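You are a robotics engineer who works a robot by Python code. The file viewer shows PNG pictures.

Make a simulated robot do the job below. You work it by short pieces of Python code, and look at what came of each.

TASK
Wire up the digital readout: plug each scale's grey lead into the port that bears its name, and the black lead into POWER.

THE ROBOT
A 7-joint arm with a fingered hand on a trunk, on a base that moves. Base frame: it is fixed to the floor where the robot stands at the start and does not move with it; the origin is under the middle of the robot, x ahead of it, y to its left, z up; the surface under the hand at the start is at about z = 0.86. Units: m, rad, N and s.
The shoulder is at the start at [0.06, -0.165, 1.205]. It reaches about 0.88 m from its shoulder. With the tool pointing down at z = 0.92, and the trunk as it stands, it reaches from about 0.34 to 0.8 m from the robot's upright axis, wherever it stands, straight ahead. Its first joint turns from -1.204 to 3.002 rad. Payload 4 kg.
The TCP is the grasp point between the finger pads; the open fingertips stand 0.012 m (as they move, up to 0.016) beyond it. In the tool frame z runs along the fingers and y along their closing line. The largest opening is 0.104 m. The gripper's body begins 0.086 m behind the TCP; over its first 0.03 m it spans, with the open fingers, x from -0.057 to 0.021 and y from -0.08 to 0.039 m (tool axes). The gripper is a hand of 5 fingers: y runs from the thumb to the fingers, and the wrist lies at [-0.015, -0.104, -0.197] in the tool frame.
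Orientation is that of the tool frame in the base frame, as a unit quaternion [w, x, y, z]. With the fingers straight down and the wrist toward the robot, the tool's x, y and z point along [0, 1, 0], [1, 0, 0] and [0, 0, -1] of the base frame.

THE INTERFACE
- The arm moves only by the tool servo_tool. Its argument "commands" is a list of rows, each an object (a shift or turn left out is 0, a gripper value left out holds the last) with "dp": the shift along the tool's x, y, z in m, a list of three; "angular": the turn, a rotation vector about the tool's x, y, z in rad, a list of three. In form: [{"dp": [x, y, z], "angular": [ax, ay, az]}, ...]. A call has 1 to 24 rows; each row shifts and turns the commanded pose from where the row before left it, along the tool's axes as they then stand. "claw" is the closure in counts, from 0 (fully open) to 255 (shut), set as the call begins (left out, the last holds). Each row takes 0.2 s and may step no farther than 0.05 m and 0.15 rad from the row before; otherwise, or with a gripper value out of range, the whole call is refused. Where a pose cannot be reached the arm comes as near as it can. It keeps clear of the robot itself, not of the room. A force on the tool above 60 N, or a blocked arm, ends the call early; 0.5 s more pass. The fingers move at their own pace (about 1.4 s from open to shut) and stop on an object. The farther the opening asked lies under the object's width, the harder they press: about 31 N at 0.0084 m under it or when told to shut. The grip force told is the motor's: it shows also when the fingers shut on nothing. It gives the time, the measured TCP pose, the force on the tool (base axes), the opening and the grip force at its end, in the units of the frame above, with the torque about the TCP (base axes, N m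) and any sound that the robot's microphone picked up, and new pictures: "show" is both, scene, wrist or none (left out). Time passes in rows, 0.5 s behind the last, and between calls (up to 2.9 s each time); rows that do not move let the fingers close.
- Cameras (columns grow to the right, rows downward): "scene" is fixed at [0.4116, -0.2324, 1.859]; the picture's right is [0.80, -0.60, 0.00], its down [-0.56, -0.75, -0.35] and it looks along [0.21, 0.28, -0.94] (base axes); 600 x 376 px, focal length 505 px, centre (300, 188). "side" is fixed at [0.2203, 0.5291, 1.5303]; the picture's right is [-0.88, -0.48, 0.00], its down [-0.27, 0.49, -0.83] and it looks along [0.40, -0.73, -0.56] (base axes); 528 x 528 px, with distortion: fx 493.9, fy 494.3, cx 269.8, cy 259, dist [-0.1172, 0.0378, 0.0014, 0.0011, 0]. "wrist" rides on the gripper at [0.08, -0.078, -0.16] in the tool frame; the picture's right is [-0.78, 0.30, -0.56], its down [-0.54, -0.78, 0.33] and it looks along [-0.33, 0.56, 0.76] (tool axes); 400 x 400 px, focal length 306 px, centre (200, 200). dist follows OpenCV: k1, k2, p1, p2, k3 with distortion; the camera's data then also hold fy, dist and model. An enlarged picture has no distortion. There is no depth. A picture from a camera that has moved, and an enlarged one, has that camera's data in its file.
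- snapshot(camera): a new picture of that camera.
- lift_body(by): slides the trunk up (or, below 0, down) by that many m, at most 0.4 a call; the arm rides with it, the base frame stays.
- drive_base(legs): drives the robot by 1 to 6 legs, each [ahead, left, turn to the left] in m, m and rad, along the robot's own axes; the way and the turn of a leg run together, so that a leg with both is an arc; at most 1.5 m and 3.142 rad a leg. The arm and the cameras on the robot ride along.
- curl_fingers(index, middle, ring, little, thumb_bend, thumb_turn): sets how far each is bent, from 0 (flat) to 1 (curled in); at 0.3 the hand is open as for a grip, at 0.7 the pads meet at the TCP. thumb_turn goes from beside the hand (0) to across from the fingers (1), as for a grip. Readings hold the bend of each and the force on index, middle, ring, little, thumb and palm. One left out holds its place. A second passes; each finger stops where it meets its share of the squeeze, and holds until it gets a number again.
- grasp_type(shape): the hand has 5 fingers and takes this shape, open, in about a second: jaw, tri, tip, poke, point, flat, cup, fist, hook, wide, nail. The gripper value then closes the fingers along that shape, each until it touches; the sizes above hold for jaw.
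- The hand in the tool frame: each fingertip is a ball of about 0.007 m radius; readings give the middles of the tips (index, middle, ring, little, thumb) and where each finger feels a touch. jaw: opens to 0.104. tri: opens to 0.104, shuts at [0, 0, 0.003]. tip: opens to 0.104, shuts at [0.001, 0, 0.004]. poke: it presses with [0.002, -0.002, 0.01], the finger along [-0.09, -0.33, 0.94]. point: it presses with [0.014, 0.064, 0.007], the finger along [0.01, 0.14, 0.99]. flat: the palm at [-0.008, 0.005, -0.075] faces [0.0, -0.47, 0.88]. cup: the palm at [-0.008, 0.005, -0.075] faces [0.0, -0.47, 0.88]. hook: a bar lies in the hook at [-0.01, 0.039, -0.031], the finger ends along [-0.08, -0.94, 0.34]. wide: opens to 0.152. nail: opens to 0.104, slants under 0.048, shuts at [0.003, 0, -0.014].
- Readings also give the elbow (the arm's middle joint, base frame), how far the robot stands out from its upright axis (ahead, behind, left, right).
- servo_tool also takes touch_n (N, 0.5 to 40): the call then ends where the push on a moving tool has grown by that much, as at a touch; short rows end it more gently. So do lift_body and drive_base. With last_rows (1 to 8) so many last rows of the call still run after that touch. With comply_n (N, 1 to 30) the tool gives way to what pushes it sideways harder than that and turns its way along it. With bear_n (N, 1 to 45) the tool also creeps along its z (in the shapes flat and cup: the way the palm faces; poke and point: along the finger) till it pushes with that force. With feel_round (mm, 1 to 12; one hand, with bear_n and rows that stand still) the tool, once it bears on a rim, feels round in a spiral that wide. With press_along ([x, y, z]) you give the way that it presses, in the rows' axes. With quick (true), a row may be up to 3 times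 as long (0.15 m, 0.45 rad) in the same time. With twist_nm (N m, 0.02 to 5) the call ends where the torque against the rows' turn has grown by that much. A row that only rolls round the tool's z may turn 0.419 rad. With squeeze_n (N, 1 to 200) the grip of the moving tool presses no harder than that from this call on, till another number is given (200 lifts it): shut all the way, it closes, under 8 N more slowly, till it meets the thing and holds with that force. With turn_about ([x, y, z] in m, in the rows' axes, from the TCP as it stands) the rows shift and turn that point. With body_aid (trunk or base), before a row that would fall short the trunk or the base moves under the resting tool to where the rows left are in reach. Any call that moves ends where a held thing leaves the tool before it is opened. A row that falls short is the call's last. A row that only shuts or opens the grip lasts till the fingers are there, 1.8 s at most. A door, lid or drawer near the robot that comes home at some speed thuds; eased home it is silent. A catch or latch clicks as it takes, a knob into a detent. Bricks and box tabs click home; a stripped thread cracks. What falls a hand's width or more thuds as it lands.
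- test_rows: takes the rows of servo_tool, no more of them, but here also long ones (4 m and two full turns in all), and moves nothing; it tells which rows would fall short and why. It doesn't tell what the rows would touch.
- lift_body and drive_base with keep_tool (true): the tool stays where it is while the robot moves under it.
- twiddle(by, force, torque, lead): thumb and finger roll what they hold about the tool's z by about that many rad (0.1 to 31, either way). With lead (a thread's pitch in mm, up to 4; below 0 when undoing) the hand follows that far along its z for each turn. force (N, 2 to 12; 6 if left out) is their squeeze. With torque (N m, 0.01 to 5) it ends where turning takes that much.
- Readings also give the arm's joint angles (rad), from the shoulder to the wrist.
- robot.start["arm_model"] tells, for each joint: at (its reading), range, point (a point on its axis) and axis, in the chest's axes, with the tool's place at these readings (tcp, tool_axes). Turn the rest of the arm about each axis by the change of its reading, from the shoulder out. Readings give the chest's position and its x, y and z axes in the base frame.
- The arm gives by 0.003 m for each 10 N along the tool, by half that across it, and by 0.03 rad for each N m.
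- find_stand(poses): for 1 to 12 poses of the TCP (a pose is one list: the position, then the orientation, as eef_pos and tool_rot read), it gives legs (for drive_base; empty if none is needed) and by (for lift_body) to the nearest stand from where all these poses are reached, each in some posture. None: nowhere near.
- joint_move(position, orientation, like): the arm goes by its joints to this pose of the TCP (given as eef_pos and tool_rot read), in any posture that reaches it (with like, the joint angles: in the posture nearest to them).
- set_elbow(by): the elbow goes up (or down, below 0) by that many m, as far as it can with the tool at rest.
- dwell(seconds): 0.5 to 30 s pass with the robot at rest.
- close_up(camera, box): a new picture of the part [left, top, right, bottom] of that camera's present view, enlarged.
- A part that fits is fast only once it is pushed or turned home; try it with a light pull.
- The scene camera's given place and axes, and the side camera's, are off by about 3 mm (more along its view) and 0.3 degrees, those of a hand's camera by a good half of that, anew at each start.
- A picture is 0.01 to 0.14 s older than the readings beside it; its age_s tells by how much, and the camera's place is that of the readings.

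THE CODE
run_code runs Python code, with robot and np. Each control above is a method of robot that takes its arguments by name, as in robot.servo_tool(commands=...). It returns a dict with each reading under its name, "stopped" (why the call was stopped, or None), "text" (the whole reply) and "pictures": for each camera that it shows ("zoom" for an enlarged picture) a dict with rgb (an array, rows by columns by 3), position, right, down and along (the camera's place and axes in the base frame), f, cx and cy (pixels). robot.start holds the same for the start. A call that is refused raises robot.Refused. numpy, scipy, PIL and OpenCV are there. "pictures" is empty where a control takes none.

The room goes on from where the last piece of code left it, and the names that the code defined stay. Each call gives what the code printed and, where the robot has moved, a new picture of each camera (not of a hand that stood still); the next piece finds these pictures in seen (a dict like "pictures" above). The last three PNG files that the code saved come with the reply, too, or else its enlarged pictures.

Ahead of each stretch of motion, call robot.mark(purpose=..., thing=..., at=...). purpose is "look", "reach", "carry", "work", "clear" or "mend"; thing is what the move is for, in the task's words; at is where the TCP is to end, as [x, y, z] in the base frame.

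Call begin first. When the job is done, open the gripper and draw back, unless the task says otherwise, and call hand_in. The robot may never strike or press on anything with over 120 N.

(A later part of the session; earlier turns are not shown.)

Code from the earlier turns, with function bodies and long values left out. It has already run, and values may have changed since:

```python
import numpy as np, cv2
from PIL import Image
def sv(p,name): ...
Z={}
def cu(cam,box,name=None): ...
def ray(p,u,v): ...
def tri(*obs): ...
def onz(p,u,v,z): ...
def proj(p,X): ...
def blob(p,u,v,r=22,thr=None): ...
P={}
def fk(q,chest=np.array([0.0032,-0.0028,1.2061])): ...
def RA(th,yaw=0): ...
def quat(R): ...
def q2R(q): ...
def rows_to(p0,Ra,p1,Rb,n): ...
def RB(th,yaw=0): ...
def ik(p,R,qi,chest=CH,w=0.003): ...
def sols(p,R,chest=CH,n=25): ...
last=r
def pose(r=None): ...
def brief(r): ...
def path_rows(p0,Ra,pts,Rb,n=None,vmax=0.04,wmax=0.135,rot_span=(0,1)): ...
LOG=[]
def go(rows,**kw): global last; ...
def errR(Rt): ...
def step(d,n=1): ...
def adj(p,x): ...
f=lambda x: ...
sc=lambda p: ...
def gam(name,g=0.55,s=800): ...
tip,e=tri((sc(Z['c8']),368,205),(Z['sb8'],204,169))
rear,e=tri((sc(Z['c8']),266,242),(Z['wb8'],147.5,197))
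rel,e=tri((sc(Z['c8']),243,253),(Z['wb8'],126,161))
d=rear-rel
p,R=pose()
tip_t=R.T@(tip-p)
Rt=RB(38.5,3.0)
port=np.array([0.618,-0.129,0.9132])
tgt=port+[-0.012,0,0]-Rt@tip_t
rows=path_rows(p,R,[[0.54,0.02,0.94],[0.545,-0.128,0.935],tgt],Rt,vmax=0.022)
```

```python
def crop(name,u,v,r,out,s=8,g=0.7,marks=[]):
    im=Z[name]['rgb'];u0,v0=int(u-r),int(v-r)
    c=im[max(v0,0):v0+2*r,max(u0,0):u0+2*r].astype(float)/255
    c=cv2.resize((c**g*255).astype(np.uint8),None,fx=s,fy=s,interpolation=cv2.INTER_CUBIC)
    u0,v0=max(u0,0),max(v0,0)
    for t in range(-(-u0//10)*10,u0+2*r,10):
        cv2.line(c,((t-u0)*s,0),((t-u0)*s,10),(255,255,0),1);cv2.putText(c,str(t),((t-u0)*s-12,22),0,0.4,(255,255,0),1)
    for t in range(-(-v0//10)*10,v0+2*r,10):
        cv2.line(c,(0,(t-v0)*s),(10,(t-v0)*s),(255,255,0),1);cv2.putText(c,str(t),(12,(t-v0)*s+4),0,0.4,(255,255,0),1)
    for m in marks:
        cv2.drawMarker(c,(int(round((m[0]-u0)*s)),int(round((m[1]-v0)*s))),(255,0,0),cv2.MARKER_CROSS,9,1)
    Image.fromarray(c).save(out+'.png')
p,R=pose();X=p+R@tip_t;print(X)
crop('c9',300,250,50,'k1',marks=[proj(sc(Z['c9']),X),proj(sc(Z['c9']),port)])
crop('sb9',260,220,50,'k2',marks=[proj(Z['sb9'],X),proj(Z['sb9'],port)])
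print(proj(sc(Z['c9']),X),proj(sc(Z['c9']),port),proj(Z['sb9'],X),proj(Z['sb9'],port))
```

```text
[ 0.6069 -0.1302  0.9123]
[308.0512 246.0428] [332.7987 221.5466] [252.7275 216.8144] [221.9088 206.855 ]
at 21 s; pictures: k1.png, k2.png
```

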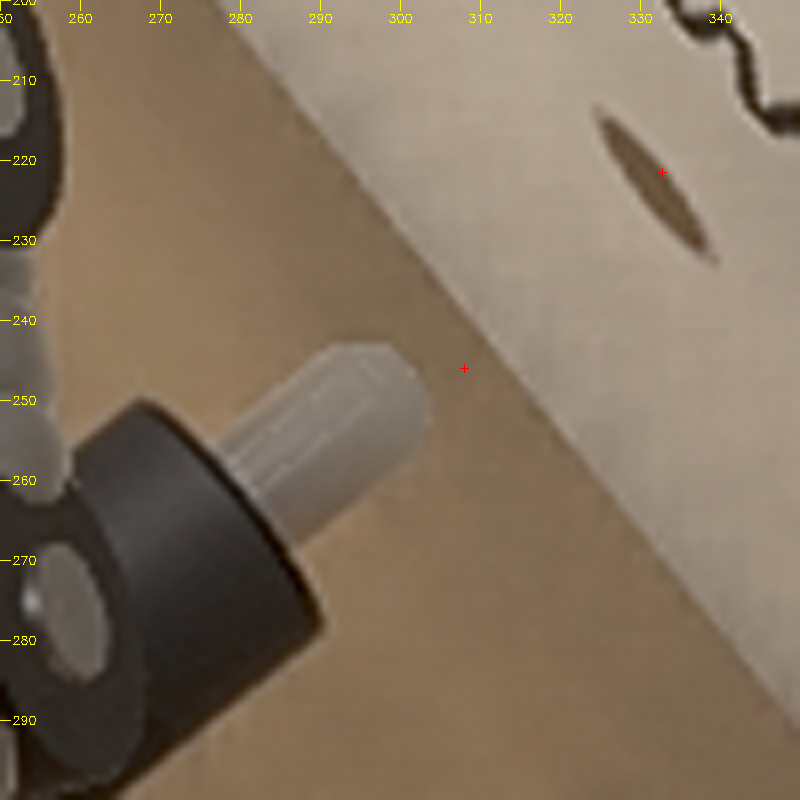

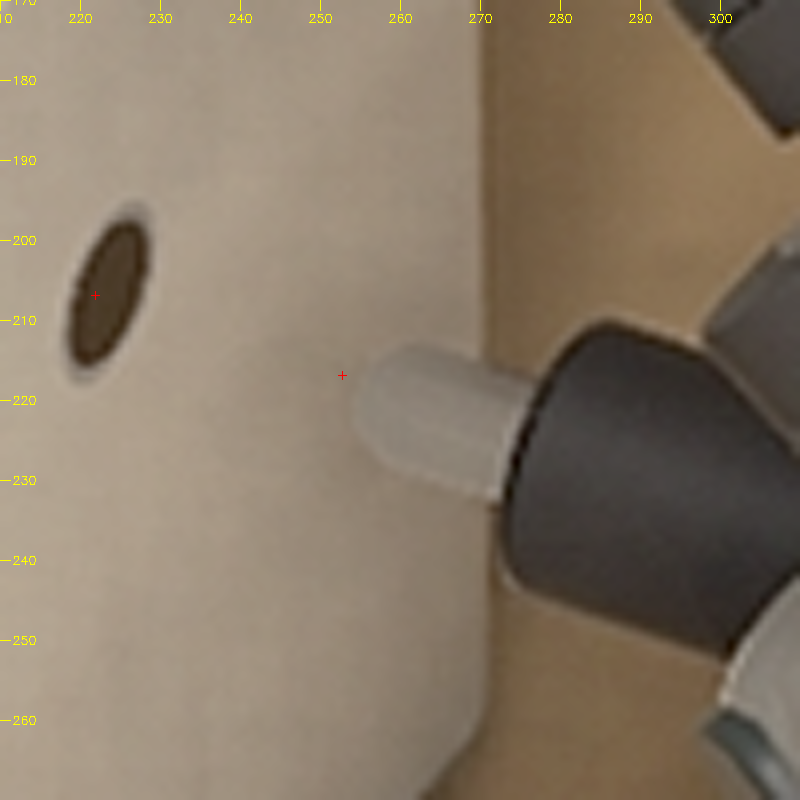

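```python
ball,e=tri((sc(Z['c9']),295.3,251.2),(Z['sb9'],262.8,221.5));print(ball,e,R.T@(ball-p))
hole,e=tri((sc(Z['c9']),331.8,223.2),(Z['sb9'],223.6,206.6));print(hole,e)
print('hole-ball',hole-ball)
rear,e=tri((sc(Z['c9']),*proj(sc(Z['c9']),p+R@np.array([0.0086,-0.0027,0]))),(Z['wb9'],145.5,196));print(rear,e)
fr,e=tri((sc(Z['c9']),277.5,264.5),(Z['sb9'],282,227));print('front',fr,e)
for a,b in((ball,rear),(ball,fr)):
    d=a-b;print(np.linalg.norm(d),np.degrees(np.arctan2(d[1],d[0])),np.degrees(np.arcsin(d[2]/np.linalg.norm(d))))
X,e=tri((sc(Z['c9']),247,207),(Z['sb9'],288,88));print('little PIP',X,e,R.T@(X-p))
# where the wrist camera puts the QUILL port corner
o,d=ray(Z['wb9'],296,159.5);print(o+d*(0.618-o[0])/d[0])
```

```text
[ 0.6025 -0.1292  0.9129] [0.1, 0.1] [-0.0192 -0.0036  0.0201]
[ 0.6174 -0.1292  0.9134] [0.0, 0.0]
hole-ball [ 0.0149 -0.0001  0.0005]
[ 0.5689 -0.1302  0.9091] [0.6, 0.6]
front [ 0.5952 -0.1291  0.9134] [0.1, 0.1]
0.033837166275593474 1.7605922241048997 6.410043265103456
0.007319942840968041 -0.37823717723593187 -4.204884013055678
little PIP [ 0.5858 -0.1177  0.9811] [0.1, 0.1] [-0.0487  0.0086 -0.0435]
[ 0.618  -0.0892  0.914 ]
at 21 s; pictures: none, as the robot has not moved
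```

```python
robot.mark(purpose='work',thing='black lead into POWER',at=(p+[0.0225,0,0.002]).tolist())
go(step([0.012,0,0.0007],2)+step([0.006,0,0.0003],3),touch_n=3)
cu('scene',[300,222,400,285],'c10');cu('side',[215,265,303,353],'sb10');
crop('c10',320,235,50,'k1');crop('sb10',245,215,50,'k2');cu('wrist',[140,200,250,310],'wb10');gam('wb10')
```

```text
t 23.2 pos [ 0.5908 -0.1266  0.9186] F [-0.7, -0.8, 0.1] T [0.02, 0.0, 0.01] w 0.0022 gf 6.7 stopped stopped in row 5: the force on the tool changed by as much as was asked; the commanded pose now lies on the row's line, as far along as the tool got
  tips [0.0007, 0.0083, 0.0042] [0.0002, -0.0121, 0.0043] ff [6.5, 0.0, 0.0, 0.0, 7.1, 0.0] q [1.967, 0.768, -2.55, 1.78, 0.534, 0.11, 0.218]
   ['touch: [[0.002, 0.0037, 0.0054], -, -, -, [0.0019, -0.0071, 0.0052]]', "joints allow a turn about the tool's z of: [4.014, 0.0]", "stopped in row 5: the force on the tool changed by as much as was asked; the commanded pose now lies on the row's line, as far along as the tool got"]
at 23 s; pictures: scene, wrist, side, k1.png, k2.png, wb10.png
```

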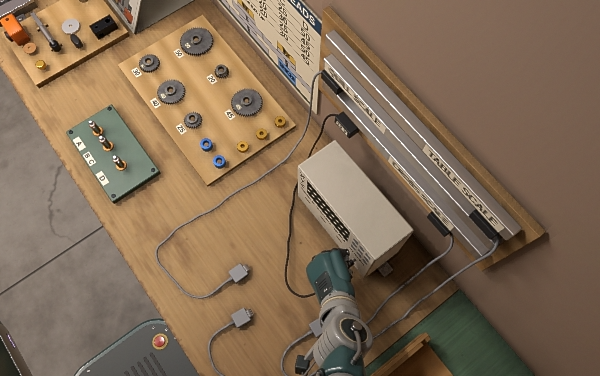

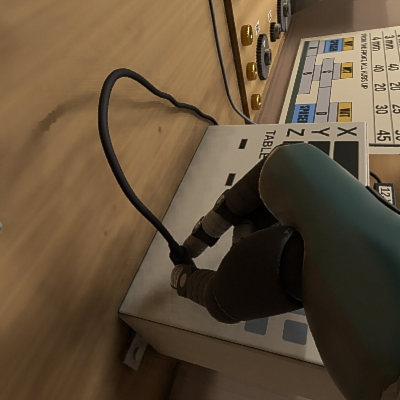

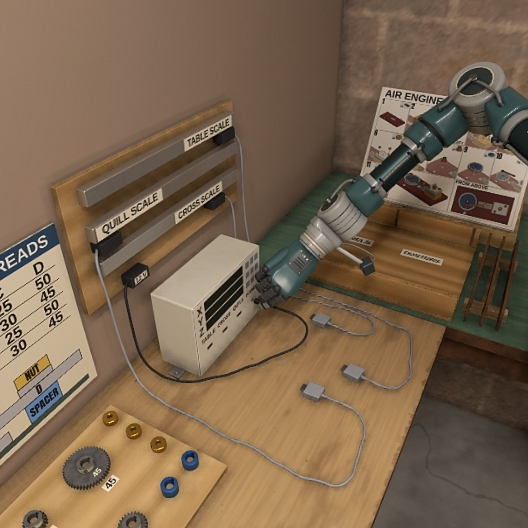

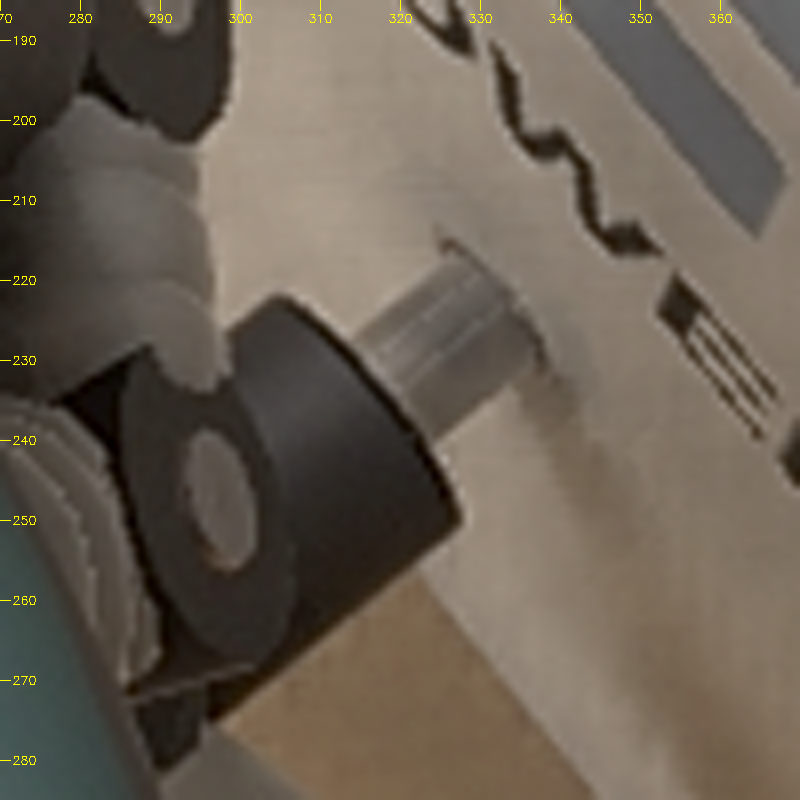

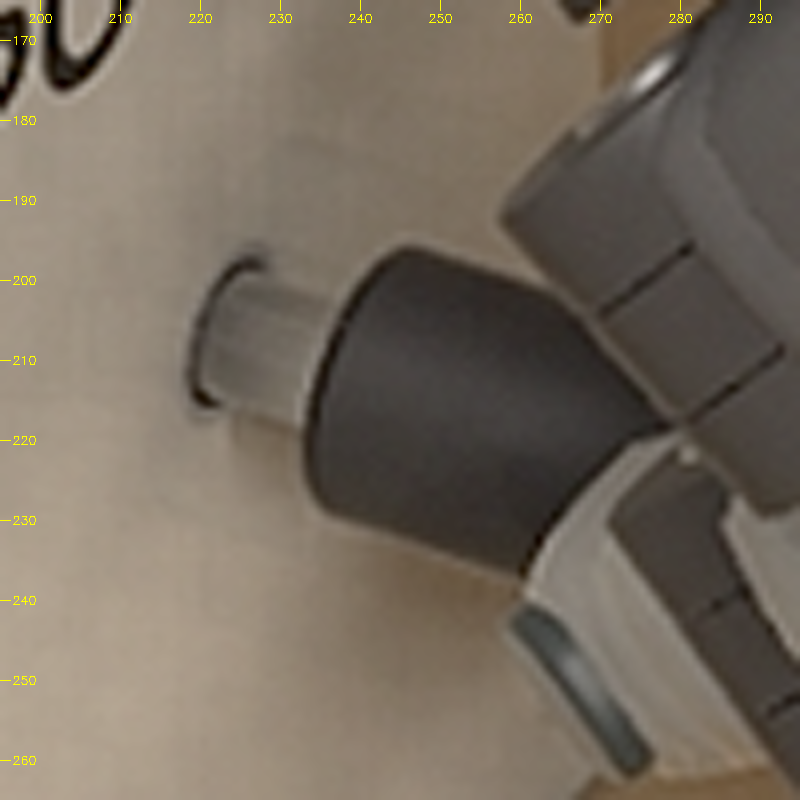

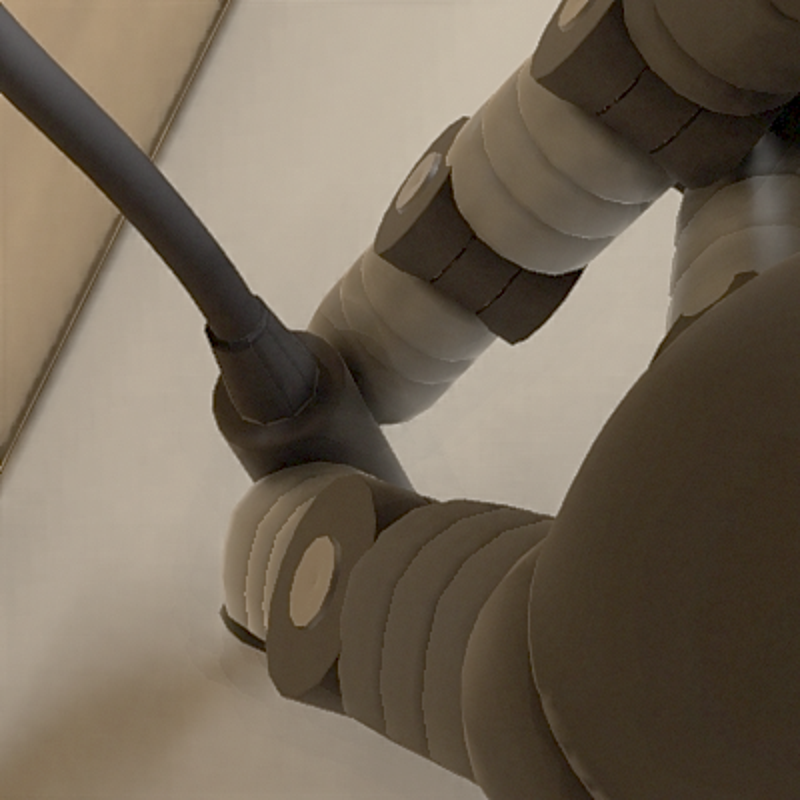

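```python
go([{'dp':[0,0,0]}]+step([0.009,0,0.0003],6),claw=255,squeeze_n=18,touch_n=14)
cu('scene',[300,222,400,285],'c10');cu('side',[215,265,303,353],'sb10');
crop('c10',320,235,50,'k1');crop('sb10',245,215,50,'k2');cu('wrist',[140,200,250,310],'wb10');gam('wb10')
```

```text
t 25.3 pos [ 0.599  -0.1265  0.9182] F [-0.5, 0.1, 0.4] T [0.02, 0.0, -0.01] w 0.0 gf 8.3 stopped stopped in row 7: the held thing left the tool; the commanded pose is now the measured one
  tips [0.0018, 0.0039, 0.0033] [-0.0012, -0.0076, 0.0025] ff [0.0, 0.1, 0.0, 0.1, 0.0, 0.0] q [1.967, 0.747, -2.555, 1.749, 0.538, 0.131, 0.23]
   ["joints allow a turn about the tool's z of: [4.014, 0.0]", 'stopped in row 7: the held thing left the tool; the commanded pose is now the measured one']
at 25 s; pictures: scene, wrist, side, k1.png, k2.png, wb10.png
```

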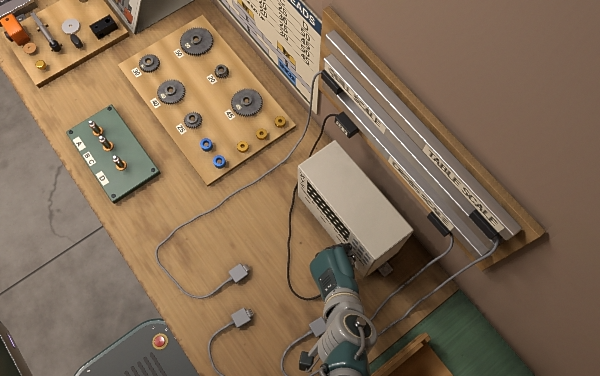

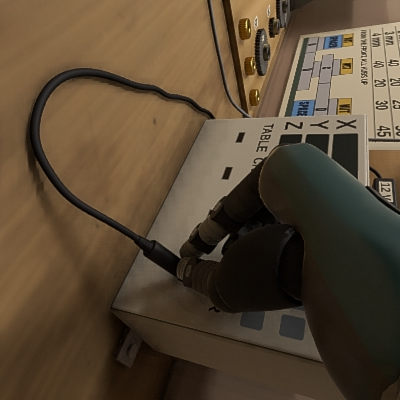

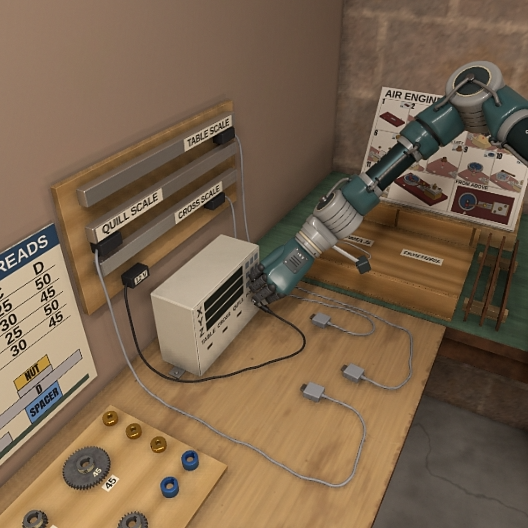

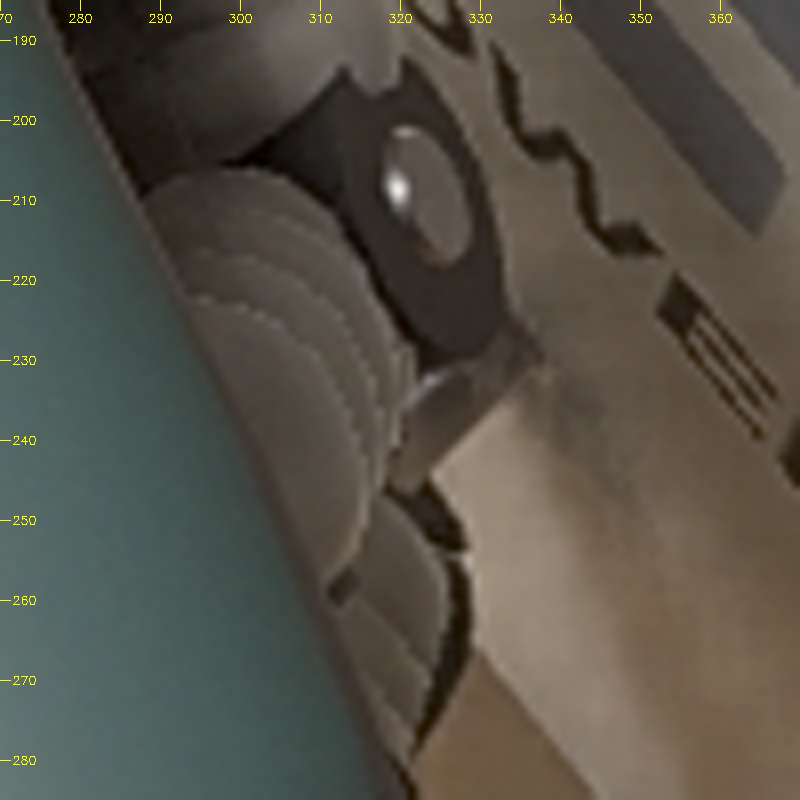

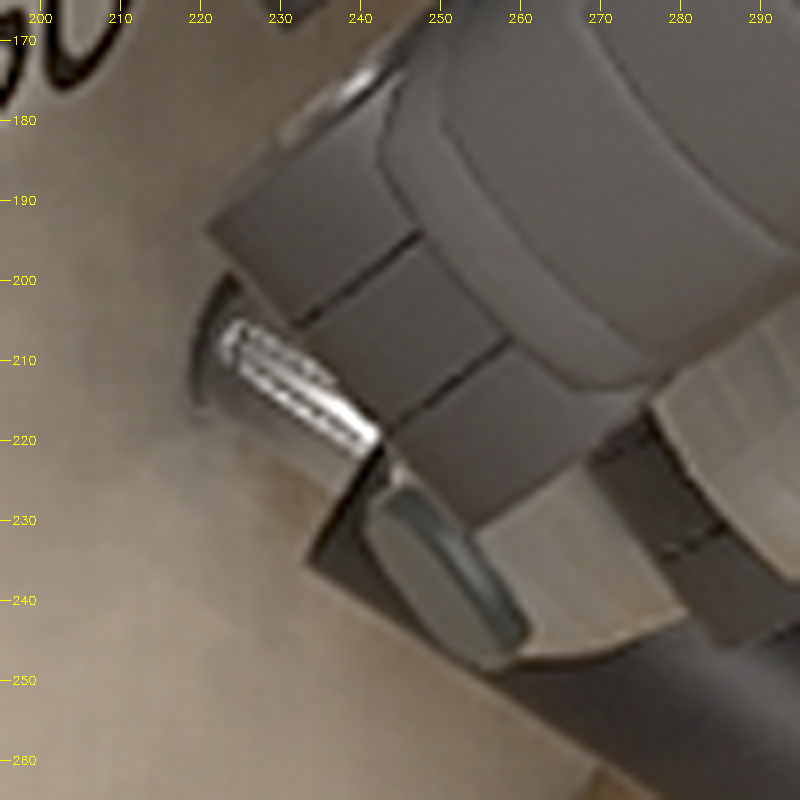

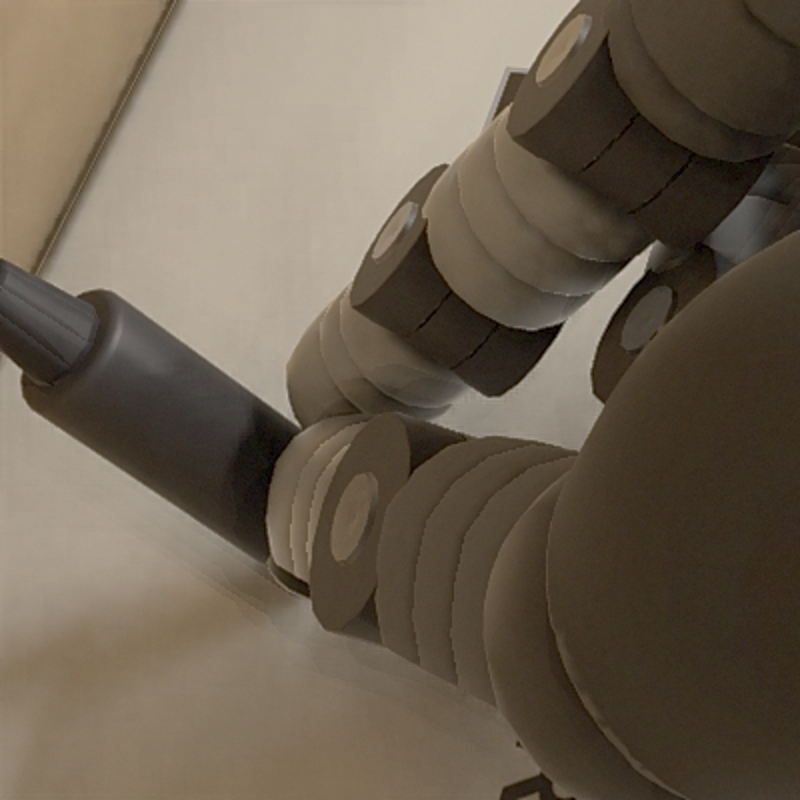

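```python
cu('wrist',[110,200,230,320],'wb11');gam('wb11');crop('sb10',290,250,80,'k2',s=5);gam('c10',s=1000)
```

```text
at 25 s; pictures: wb11.png, k2.png, c10.png
```

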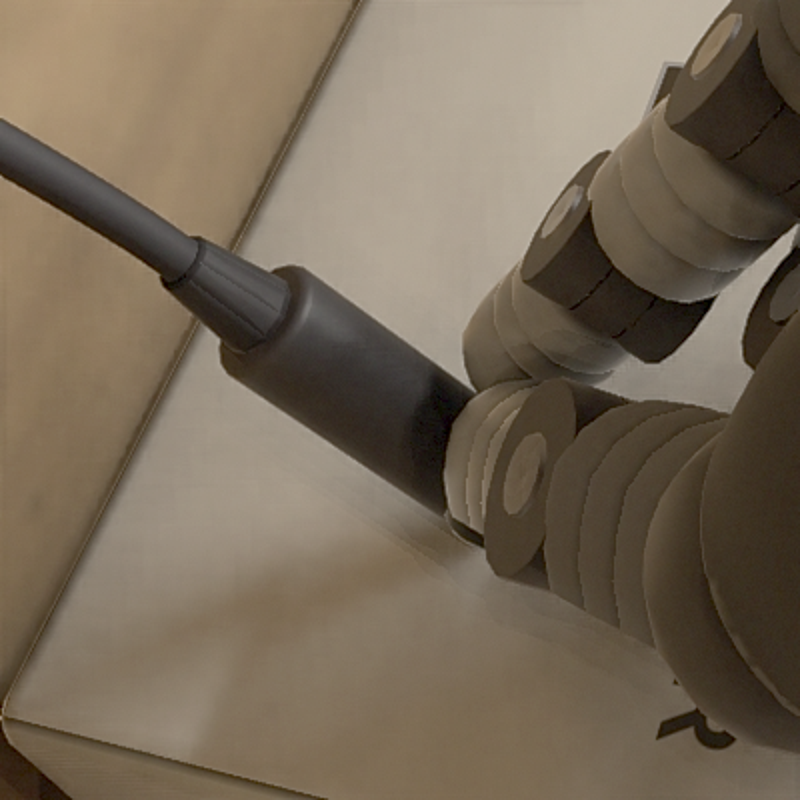

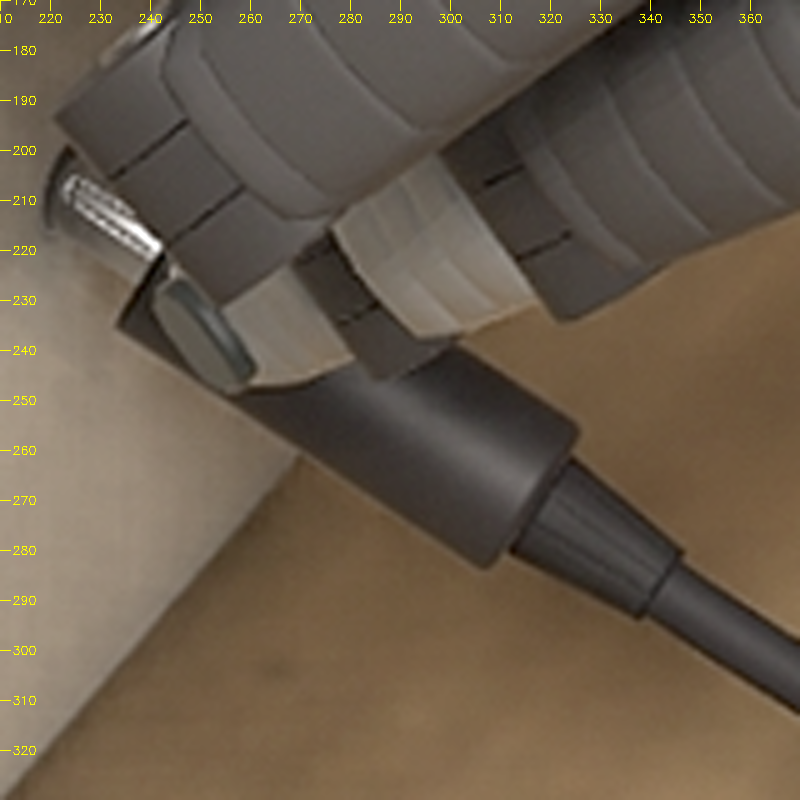

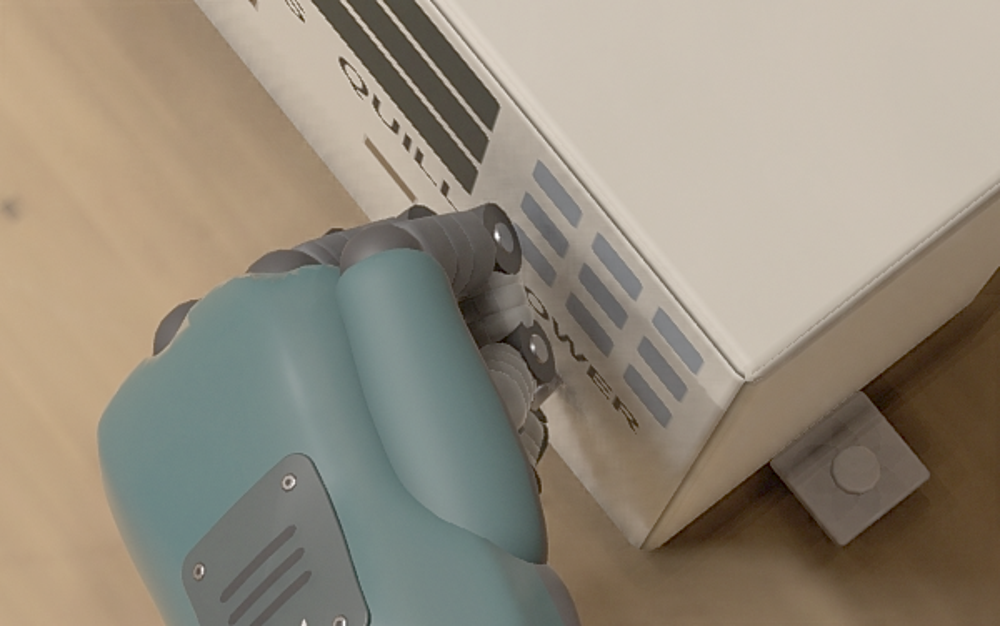

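```python
p,R=pose()
rear,e=tri((Z['sb10'],317,269.8),(Z['wb11'],130.5,155.5));print(rear,e)
rel,e=tri((Z['sb10'],342.5,286.5),(Z['wb11'],91,130));print(rel,e)
for a,b in((hole,rear),(hole,rel),(rear,rel)):
    d=a-b;print(np.linalg.norm(d),np.degrees(np.arctan2(d[1],d[0])),np.degrees(np.arcsin(d[2]/np.linalg.norm(d))))
for k,uv in ((0,(265,168)),(4,(255,230))):
    X=p+R@np.array(last['fingertips'][k]);print(X,proj(Z['wb11'],X),proj(Z['sb10'],X))
for l in LOG: print(l['time'],l['eef_pos'],l['force'],l['gripper_width'],l['finger_force'],l['fingertips'][0],l['fingertips'][4],l['bend'])
```

```text
[ 0.5837 -0.1328  0.8962] [0.6, 0.6]
[ 0.5747 -0.1338  0.8922] [0.4, 0.4]
0.03799279155263516 6.053941190232511 26.853192264867534
0.04789868188218787 6.123980110345378 26.284427785880315
0.00991504732560066 6.386290663816402 24.104220268094846
[ 0.5994 -0.1226  0.9145] [265.3726 171.1916] [260.8524 231.5205]
[ 0.6019 -0.134   0.917 ] [260.9409 231.7538] [271.3315 204.2082]
5.0 [0.4621, 0.059, 0.9129] [-0.3, 0.7, -0.4] 0.0399 0.0 [0.0001, 0.0257, 0.0039] [0.0003, -0.0283, 0.0033] [0.55, 0.93, 0.95, 0.96, 0.55, 1.0]
7.2 [0.4715, 0.0571, 0.8736] [0.6, 0.2, 0.5] 0.028 0.0 [-0.0003, 0.021, 0.0045] [0.0, -0.0227, 0.0033] [0.58, 0.93, 0.95, 0.96, 0.59, 1.0]
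7.7 [0.4715, 0.0583, 0.8718] [0.1, -0.2, -0.4] 0.028 0.0 [-0.0003, 0.021, 0.0045] [0.0, -0.0227, 0.0033] [0.58, 0.93, 0.95, 0.96, 0.59, 1.0]
9.6 [0.4724, 0.0591, 0.8759] [0.8, 1.5, 2.8] 0.0035 30.4 [0.0031, -0.0018, 0.0008] [-0.0046, -0.0025, -0.0005] [0.73, 0.98, 0.99, 1.0, 0.67, 1.0]
11.5 [0.4674, 0.0278, 0.8833] [0.1, 0.3, -0.2] 0.0292 0.1 [-0.0001, 0.0221, 0.0038] [0.0004, -0.023, 0.0031] [0.58, 0.93, 0.95, 0.96, 0.59, 1.0]
12.8 [0.4673, 0.0267, 0.8732] [0.4, 0.3, 0.9] 0.0292 0.1 [-0.0001, 0.0221, 0.0038] [0.0004, -0.023, 0.0031] [0.58, 0.93, 0.95, 0.96, 0.59, 1.0]
13.9 [0.4693, 0.0272, 0.8729] [0.8, 0.7, 1.5] 0.031 0.0 [-0.0001, 0.0221, 0.0038] [-0.0012, -0.0235, 0.003] [0.58, 0.93, 0.95, 0.96, 0.58, 1.0]
14.8 [0.4686, 0.0273, 0.8713] [0.2, 0.8, 3.0] 0.0173 0.0 [0.001, 0.0167, 0.0047] [0.0004, -0.017, 0.0032] [0.62, 0.93, 0.95, 0.96, 0.62, 1.0]
16.3 [0.4688, 0.0272, 0.8718] [0.1, 1.1, 3.1] 0.0047 5.8 [0.0016, 0.0092, 0.0034] [0.0001, -0.0116, 0.0037] [0.67, 0.98, 1.0, 1.0, 0.67, 1.0]
17.5 [0.4719, 0.0251, 0.9114] [-0.1, 0.3, -1.4] 0.0041 2.9 [0.0016, 0.0092, 0.0034] [0.0, -0.0125, 0.0037] [0.67, 0.98, 0.99, 1.0, 0.68, 1.0]
18.4 [0.4722, 0.0248, 0.911] [-1.1, 0.6, 0.4] 0.0029 4.8 [0.0009, 0.0092, 0.0052] [-0.0001, -0.012, 0.0031] [0.66, 0.98, 1.0, 1.0, 0.67, 1.0]
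21.5 [0.5748, -0.1269, 0.9168] [0.3, 0.0, 0.7] 0.0039 4.2 [0.0009, 0.0092, 0.0052] [-0.0001, -0.012, 0.0031] [0.66, 0.99, 1.0, 1.0, 0.67, 1.0]
23.2 [0.5908, -0.1266, 0.9186] [-0.7, -0.8, 0.1] 0.0022 6.7 [0.0007, 0.0083, 0.0042] [0.0002, -0.0121, 0.0043] [0.67, 1.0, 1.0, 1.0, 0.68, 1.0]
25.3 [0.599, -0.1265, 0.9182] [-0.5, 0.1, 0.4] 0.0 8.3 [0.0018, 0.0039, 0.0033] [-0.0012, -0.0076, 0.0025] [0.69, 0.94, 0.95, 0.96, 0.7, 1.0]
at 25 s; pictures: none, as the robot has not moved
```

```python
p,R=pose()
Rt=RB(62,6)
G=np.array([0.5930,-0.1318,0.9012])
MID=np.array([0.0006,-0.0014,0.004])
tgt=G-Rt@MID;print(tgt)
rows=path_rows(p,R,[p+[-0.008,0,0.008],tgt+[-0.004,0,0.016],tgt],Rt,n=8,rot_span=(0.05,0.95))
print(robot.test_rows(commands=rows)['text'])
print('camera',tgt+Rt@np.array([0.08,-0.078,-0.16]))
```

```text
[ 0.5896 -0.1307  0.9036]
every row is in reach
fingertips at the last pose, as now bent (base frame): [[0.591, -0.126, 0.9], [0.551, -0.139, 0.934], [0.552, -0.141, 0.952], [0.552, -0.142, 0.965], [0.593, -0.137, 0.904]]
camera [ 0.4199 -0.227   0.9081]
at 25 s; pictures: scene, wrist, side
```

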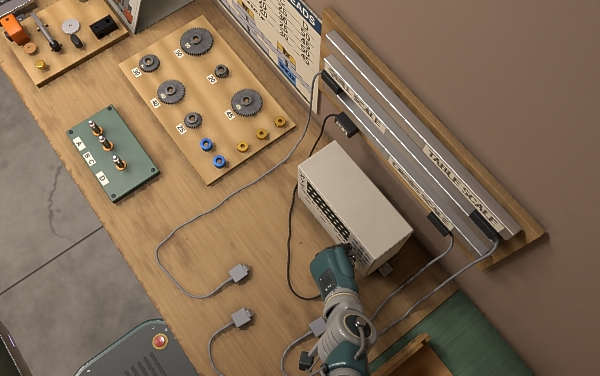

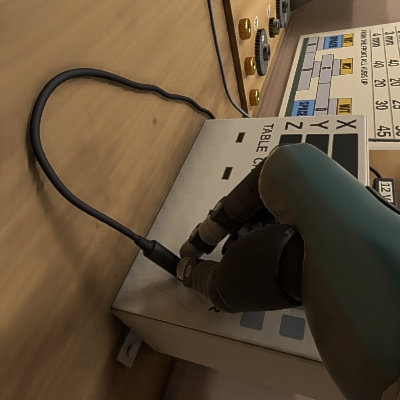

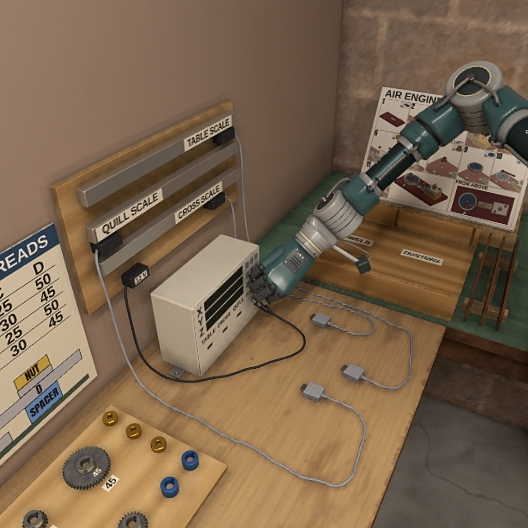

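```python
robot.mark(purpose='mend',thing='black lead',at=tgt.tolist())
go(rows,claw=195);print(errR(Rt))
cu('wrist',[140,200,250,310],'wb12');gam('wb12');cu('scene',[300,222,400,285],'c12');cu('side',[215,265,303,353],'sb12');
```

```text
t 27.4 pos [ 0.5887 -0.1302  0.9036] F [-0.5, 0.4, 0.0] T [-0.01, 0.02, 0.0] w 0.0242 gf 0.1 stopped None
  tips [-0.0002, 0.019, 0.0036] [0.0003, -0.0204, 0.0032] ff [0.0, 0.1, 0.0, 0.1, 0.0, 0.0] q [1.124, 1.082, -1.63, 1.847, 0.141, -0.028, -0.169]
   ["joints allow a turn about the tool's z of: [1.92, -0.698]"]
[-0.0984 -0.0704 -0.0447]
at 27 s; pictures: scene, wrist, side, wb12.png, c12.png, sb12.png
```

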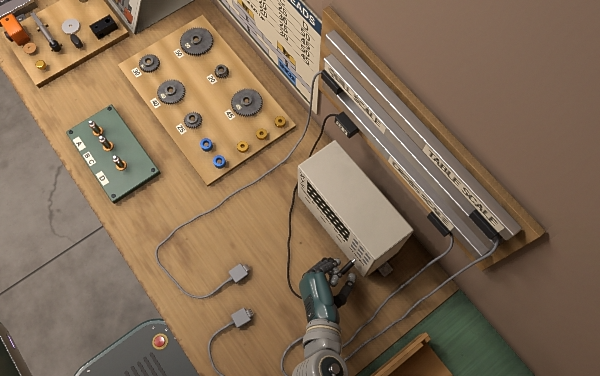

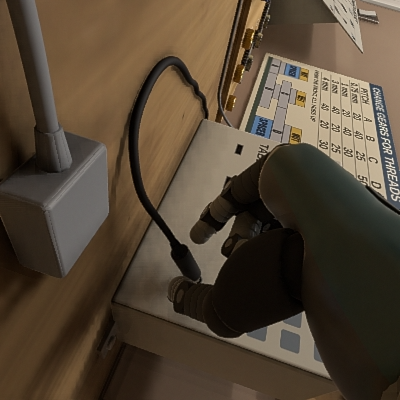

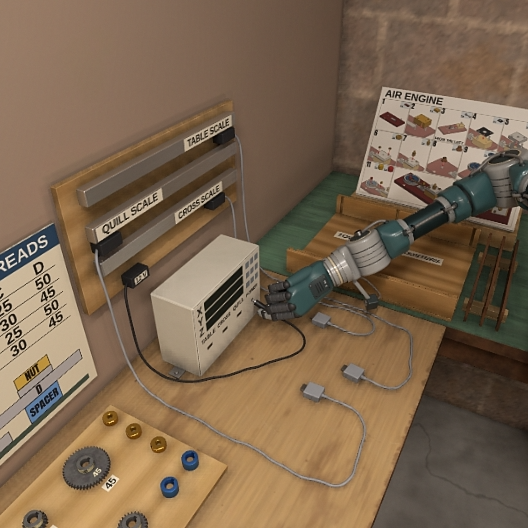

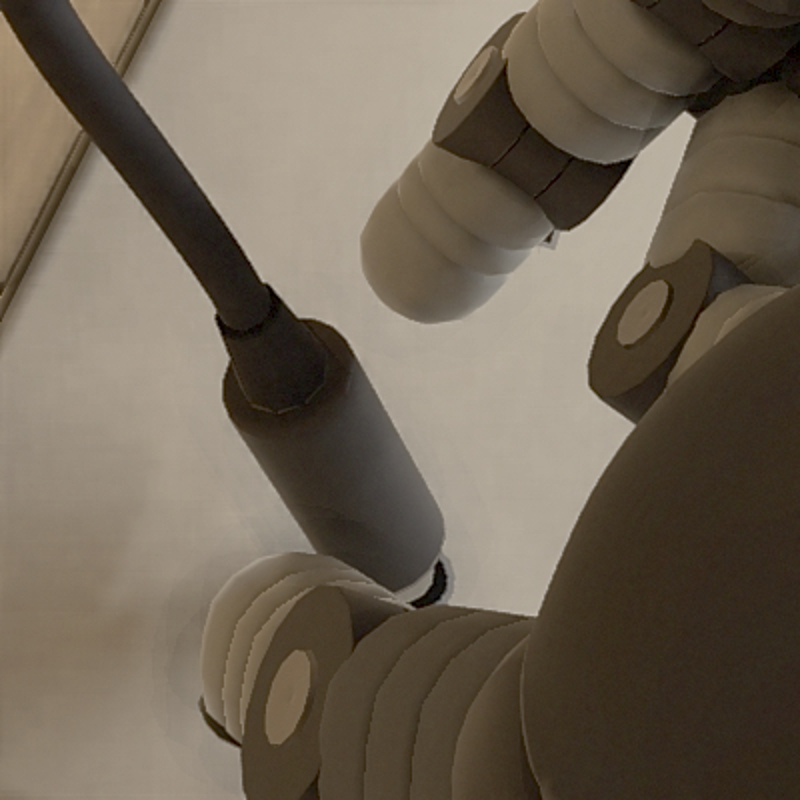

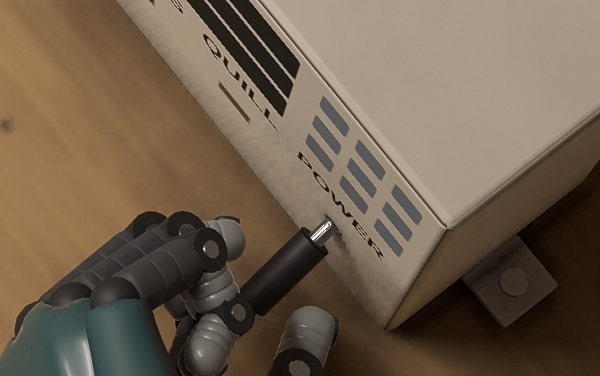

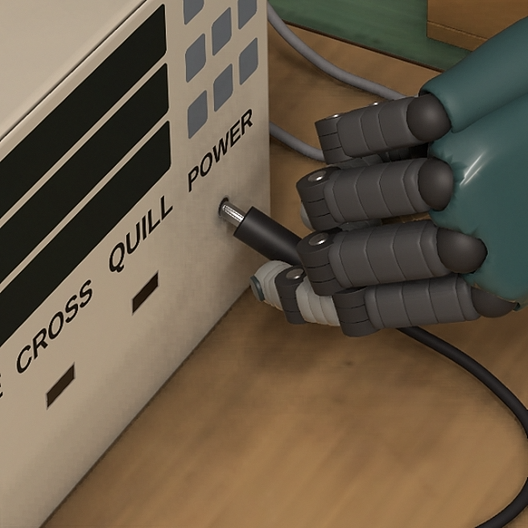

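```python
p,R=pose()
I,e1=tri((sc(Z['c12']),225,238),(Z['wb12'],214,128));T,e2=tri((sc(Z['c12']),312,328),(Z['wb12'],140,315))
print(I,e1,R.T@(I-p),T,e2,R.T@(T-p))
rr,e=tri((Z['sb10'],317,269.8),(Z['wb12'],144,188.5));print(rr,e)
ff,e=tri((sc(Z['c12']),313,240),(Z['wb12'],192,266),(Z['sb12'],243,221));print(ff,e)
def ll(a,b,c,d):
    u=(b-a)/np.linalg.norm(b-a);v=(d-c)/np.linalg.norm(d-c);n=np.cross(u,v);n/=np.linalg.norm(n)
    n*=np.sign(n[2]);s=np.linalg.lstsq(np.c_[u,-v],c-a,rcond=None)[0]
    return (c-a)@n,s
print('tips above axis',ll(rr,ff,I,T), ll(rr,hole,I,T))
Ik=p+R@np.array(last['fingertips'][0]);Tk=p+R@np.array(last['fingertips'][4]);print(ll(rr,ff,Ik,Tk),ll(rear,hole,Ik,Tk))
crop('wb12',170,230,130,'k1',s=3,g=.55,marks=[proj(Z['wb12'],x) for x in (Ik,Tk,I,T,rr,ff,hole,(I+T)/2)])
crop('c12',270,285,80,'k2',s=5,marks=[proj(sc(Z['c12']),x) for x in (Ik,Tk,I,T,rr,ff,hole,(I+T)/2)])
```

```text
[ 0.5903 -0.1122  0.9022] [1.5, 1.5] [-0.0004  0.0177  0.0038] [ 0.5938 -0.1507  0.901 ] [0.5, 0.5] [ 0.0009 -0.0209  0.0038]
[ 0.5847 -0.1341  0.895 ] [0.4, 0.4]
[ 0.611  -0.1304  0.9073] [1.4, 1.1, 1.2]
tips above axis (np.float64(0.0027277167455932437), array([0.0096, 0.021 ])) (np.float64(0.002027123624861447), array([0.0098, 0.0209]))
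(np.float64(0.003218767890334806), array([0.0095, 0.0222])) (np.float64(0.0014333440806661654), array([0.0099, 0.0211]))
at 27 s; pictures: k1.png, k2.png
```

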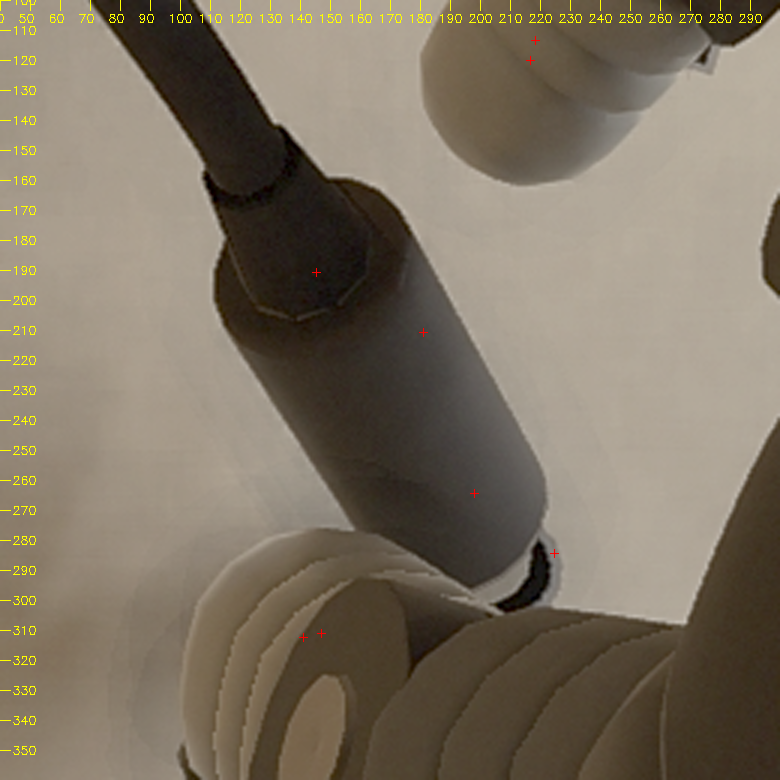

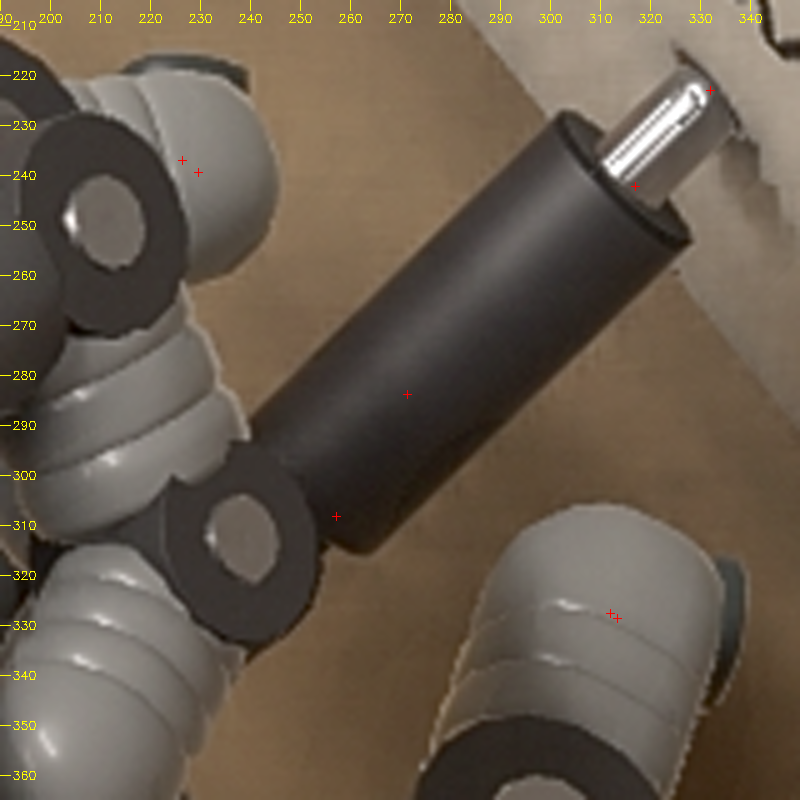

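```python
go(step([0.0016,-0.0002,-0.0031],2),claw=205)
cu('wrist',[140,200,250,310],'wb13');crop('wb13',190,215,130,'k1',s=3,g=.55);cu('scene',[300,222,400,285],'c13');crop('c13',270,285,80,'k2',s=5)
```

```text
t 28.2 pos [ 0.591  -0.1303  0.9019] F [-0.5, -0.4, 0.1] T [-0.01, 0.01, -0.02] w 0.0181 gf 0.2 stopped None
  tips [0.0012, 0.0133, 0.0042] [0.0003, -0.013, 0.0022] ff [0.0, 0.0, 0.1, 0.0, 0.0, 0.0] q [1.114, 1.075, -1.621, 1.836, 0.138, -0.024, -0.171]
   ["joints allow a turn about the tool's z of: [1.92, -0.698]"]
at 28 s; pictures: scene, wrist, side, k1.png, c13.png, k2.png
```

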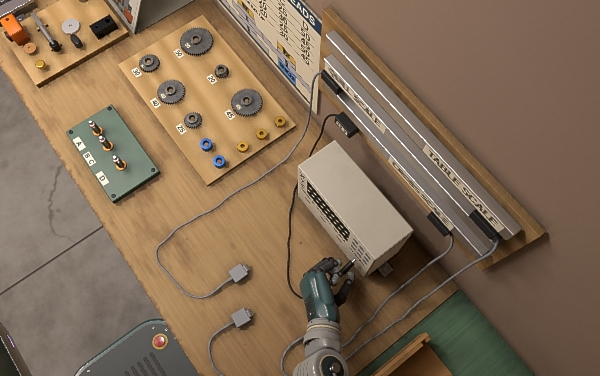

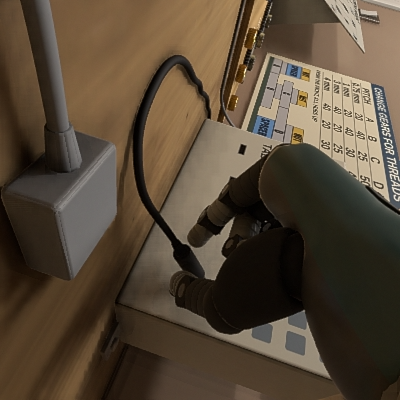

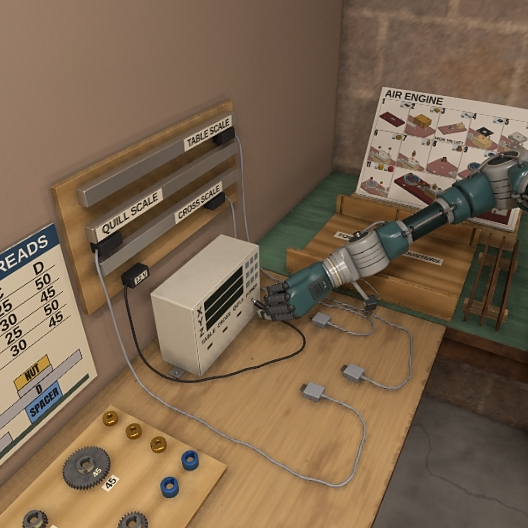

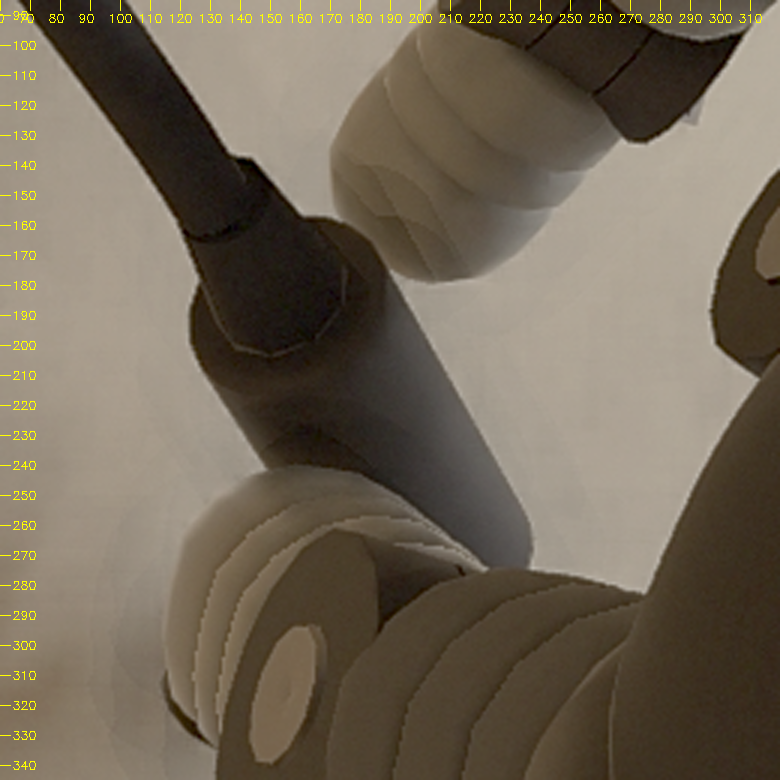

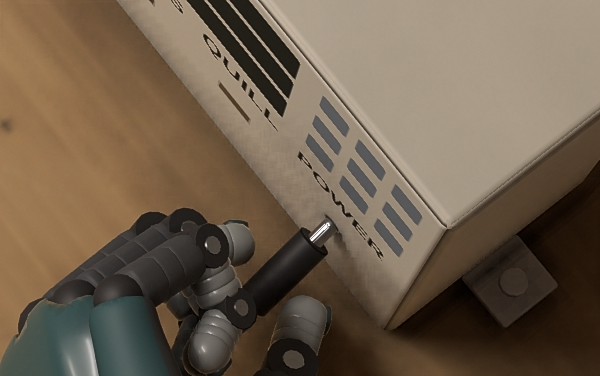

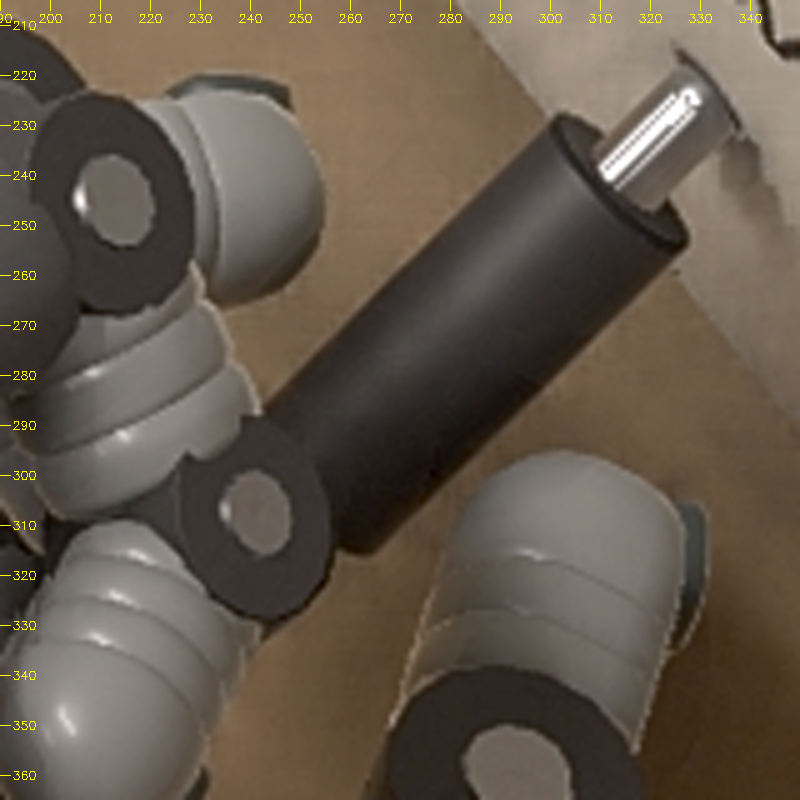

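```python
def touch(r):
    import re,ast
    for l in r['text'].split('\n'):
        if l.startswith('touch:'):
            t=ast.literal_eval(re.sub(r'(?<=[\[ ])-(?=[,\]])','None',l[6:].strip()))
            for k in (0,4):
                if t[k]: print('   normal',k,(np.array(t[k])-r['fingertips'][k])*1000)
go(step([0.0003,0,-0.0008])+[{'dp':[0,0,0]}]*4,claw=255,squeeze_n=6);touch(last)
cu('wrist',[140,200,250,310],'wb13');crop('wb13',190,215,130,'k1',s=3,g=.55);cu('scene',[300,222,400,285],'c13');crop('c13',270,285,80,'k2',s=5)
```

```text
t 30.1 pos [ 0.5912 -0.1302  0.8997] F [-0.3, -0.6, -0.4] T [-0.01, 0.03, -0.01] w 0.0061 gf 6.2 stopped None
  tips [0.0012, 0.0085, 0.0042] [0.0, -0.0132, 0.0028] ff [5.7, 0.0, 0.0, 0.1, 6.1, 0.1] q [1.11, 1.072, -1.62, 1.831, 0.138, -0.023, -0.173]
   ['mean force: [-0.23, -0.04, -0.17]', 'touch: [[0.0012, 0.005, 0.0035], -, -, -, [0.0005, -0.0069, 0.0041]]', "joints allow a turn about the tool's z of: [1.92, -0.698]"]
   normal 0 [ 0.  -3.5 -0.7]
   normal 4 [0.5 6.3 1.3]
at 30 s; pictures: scene, wrist, side, k1.png, c13.png, k2.png
```

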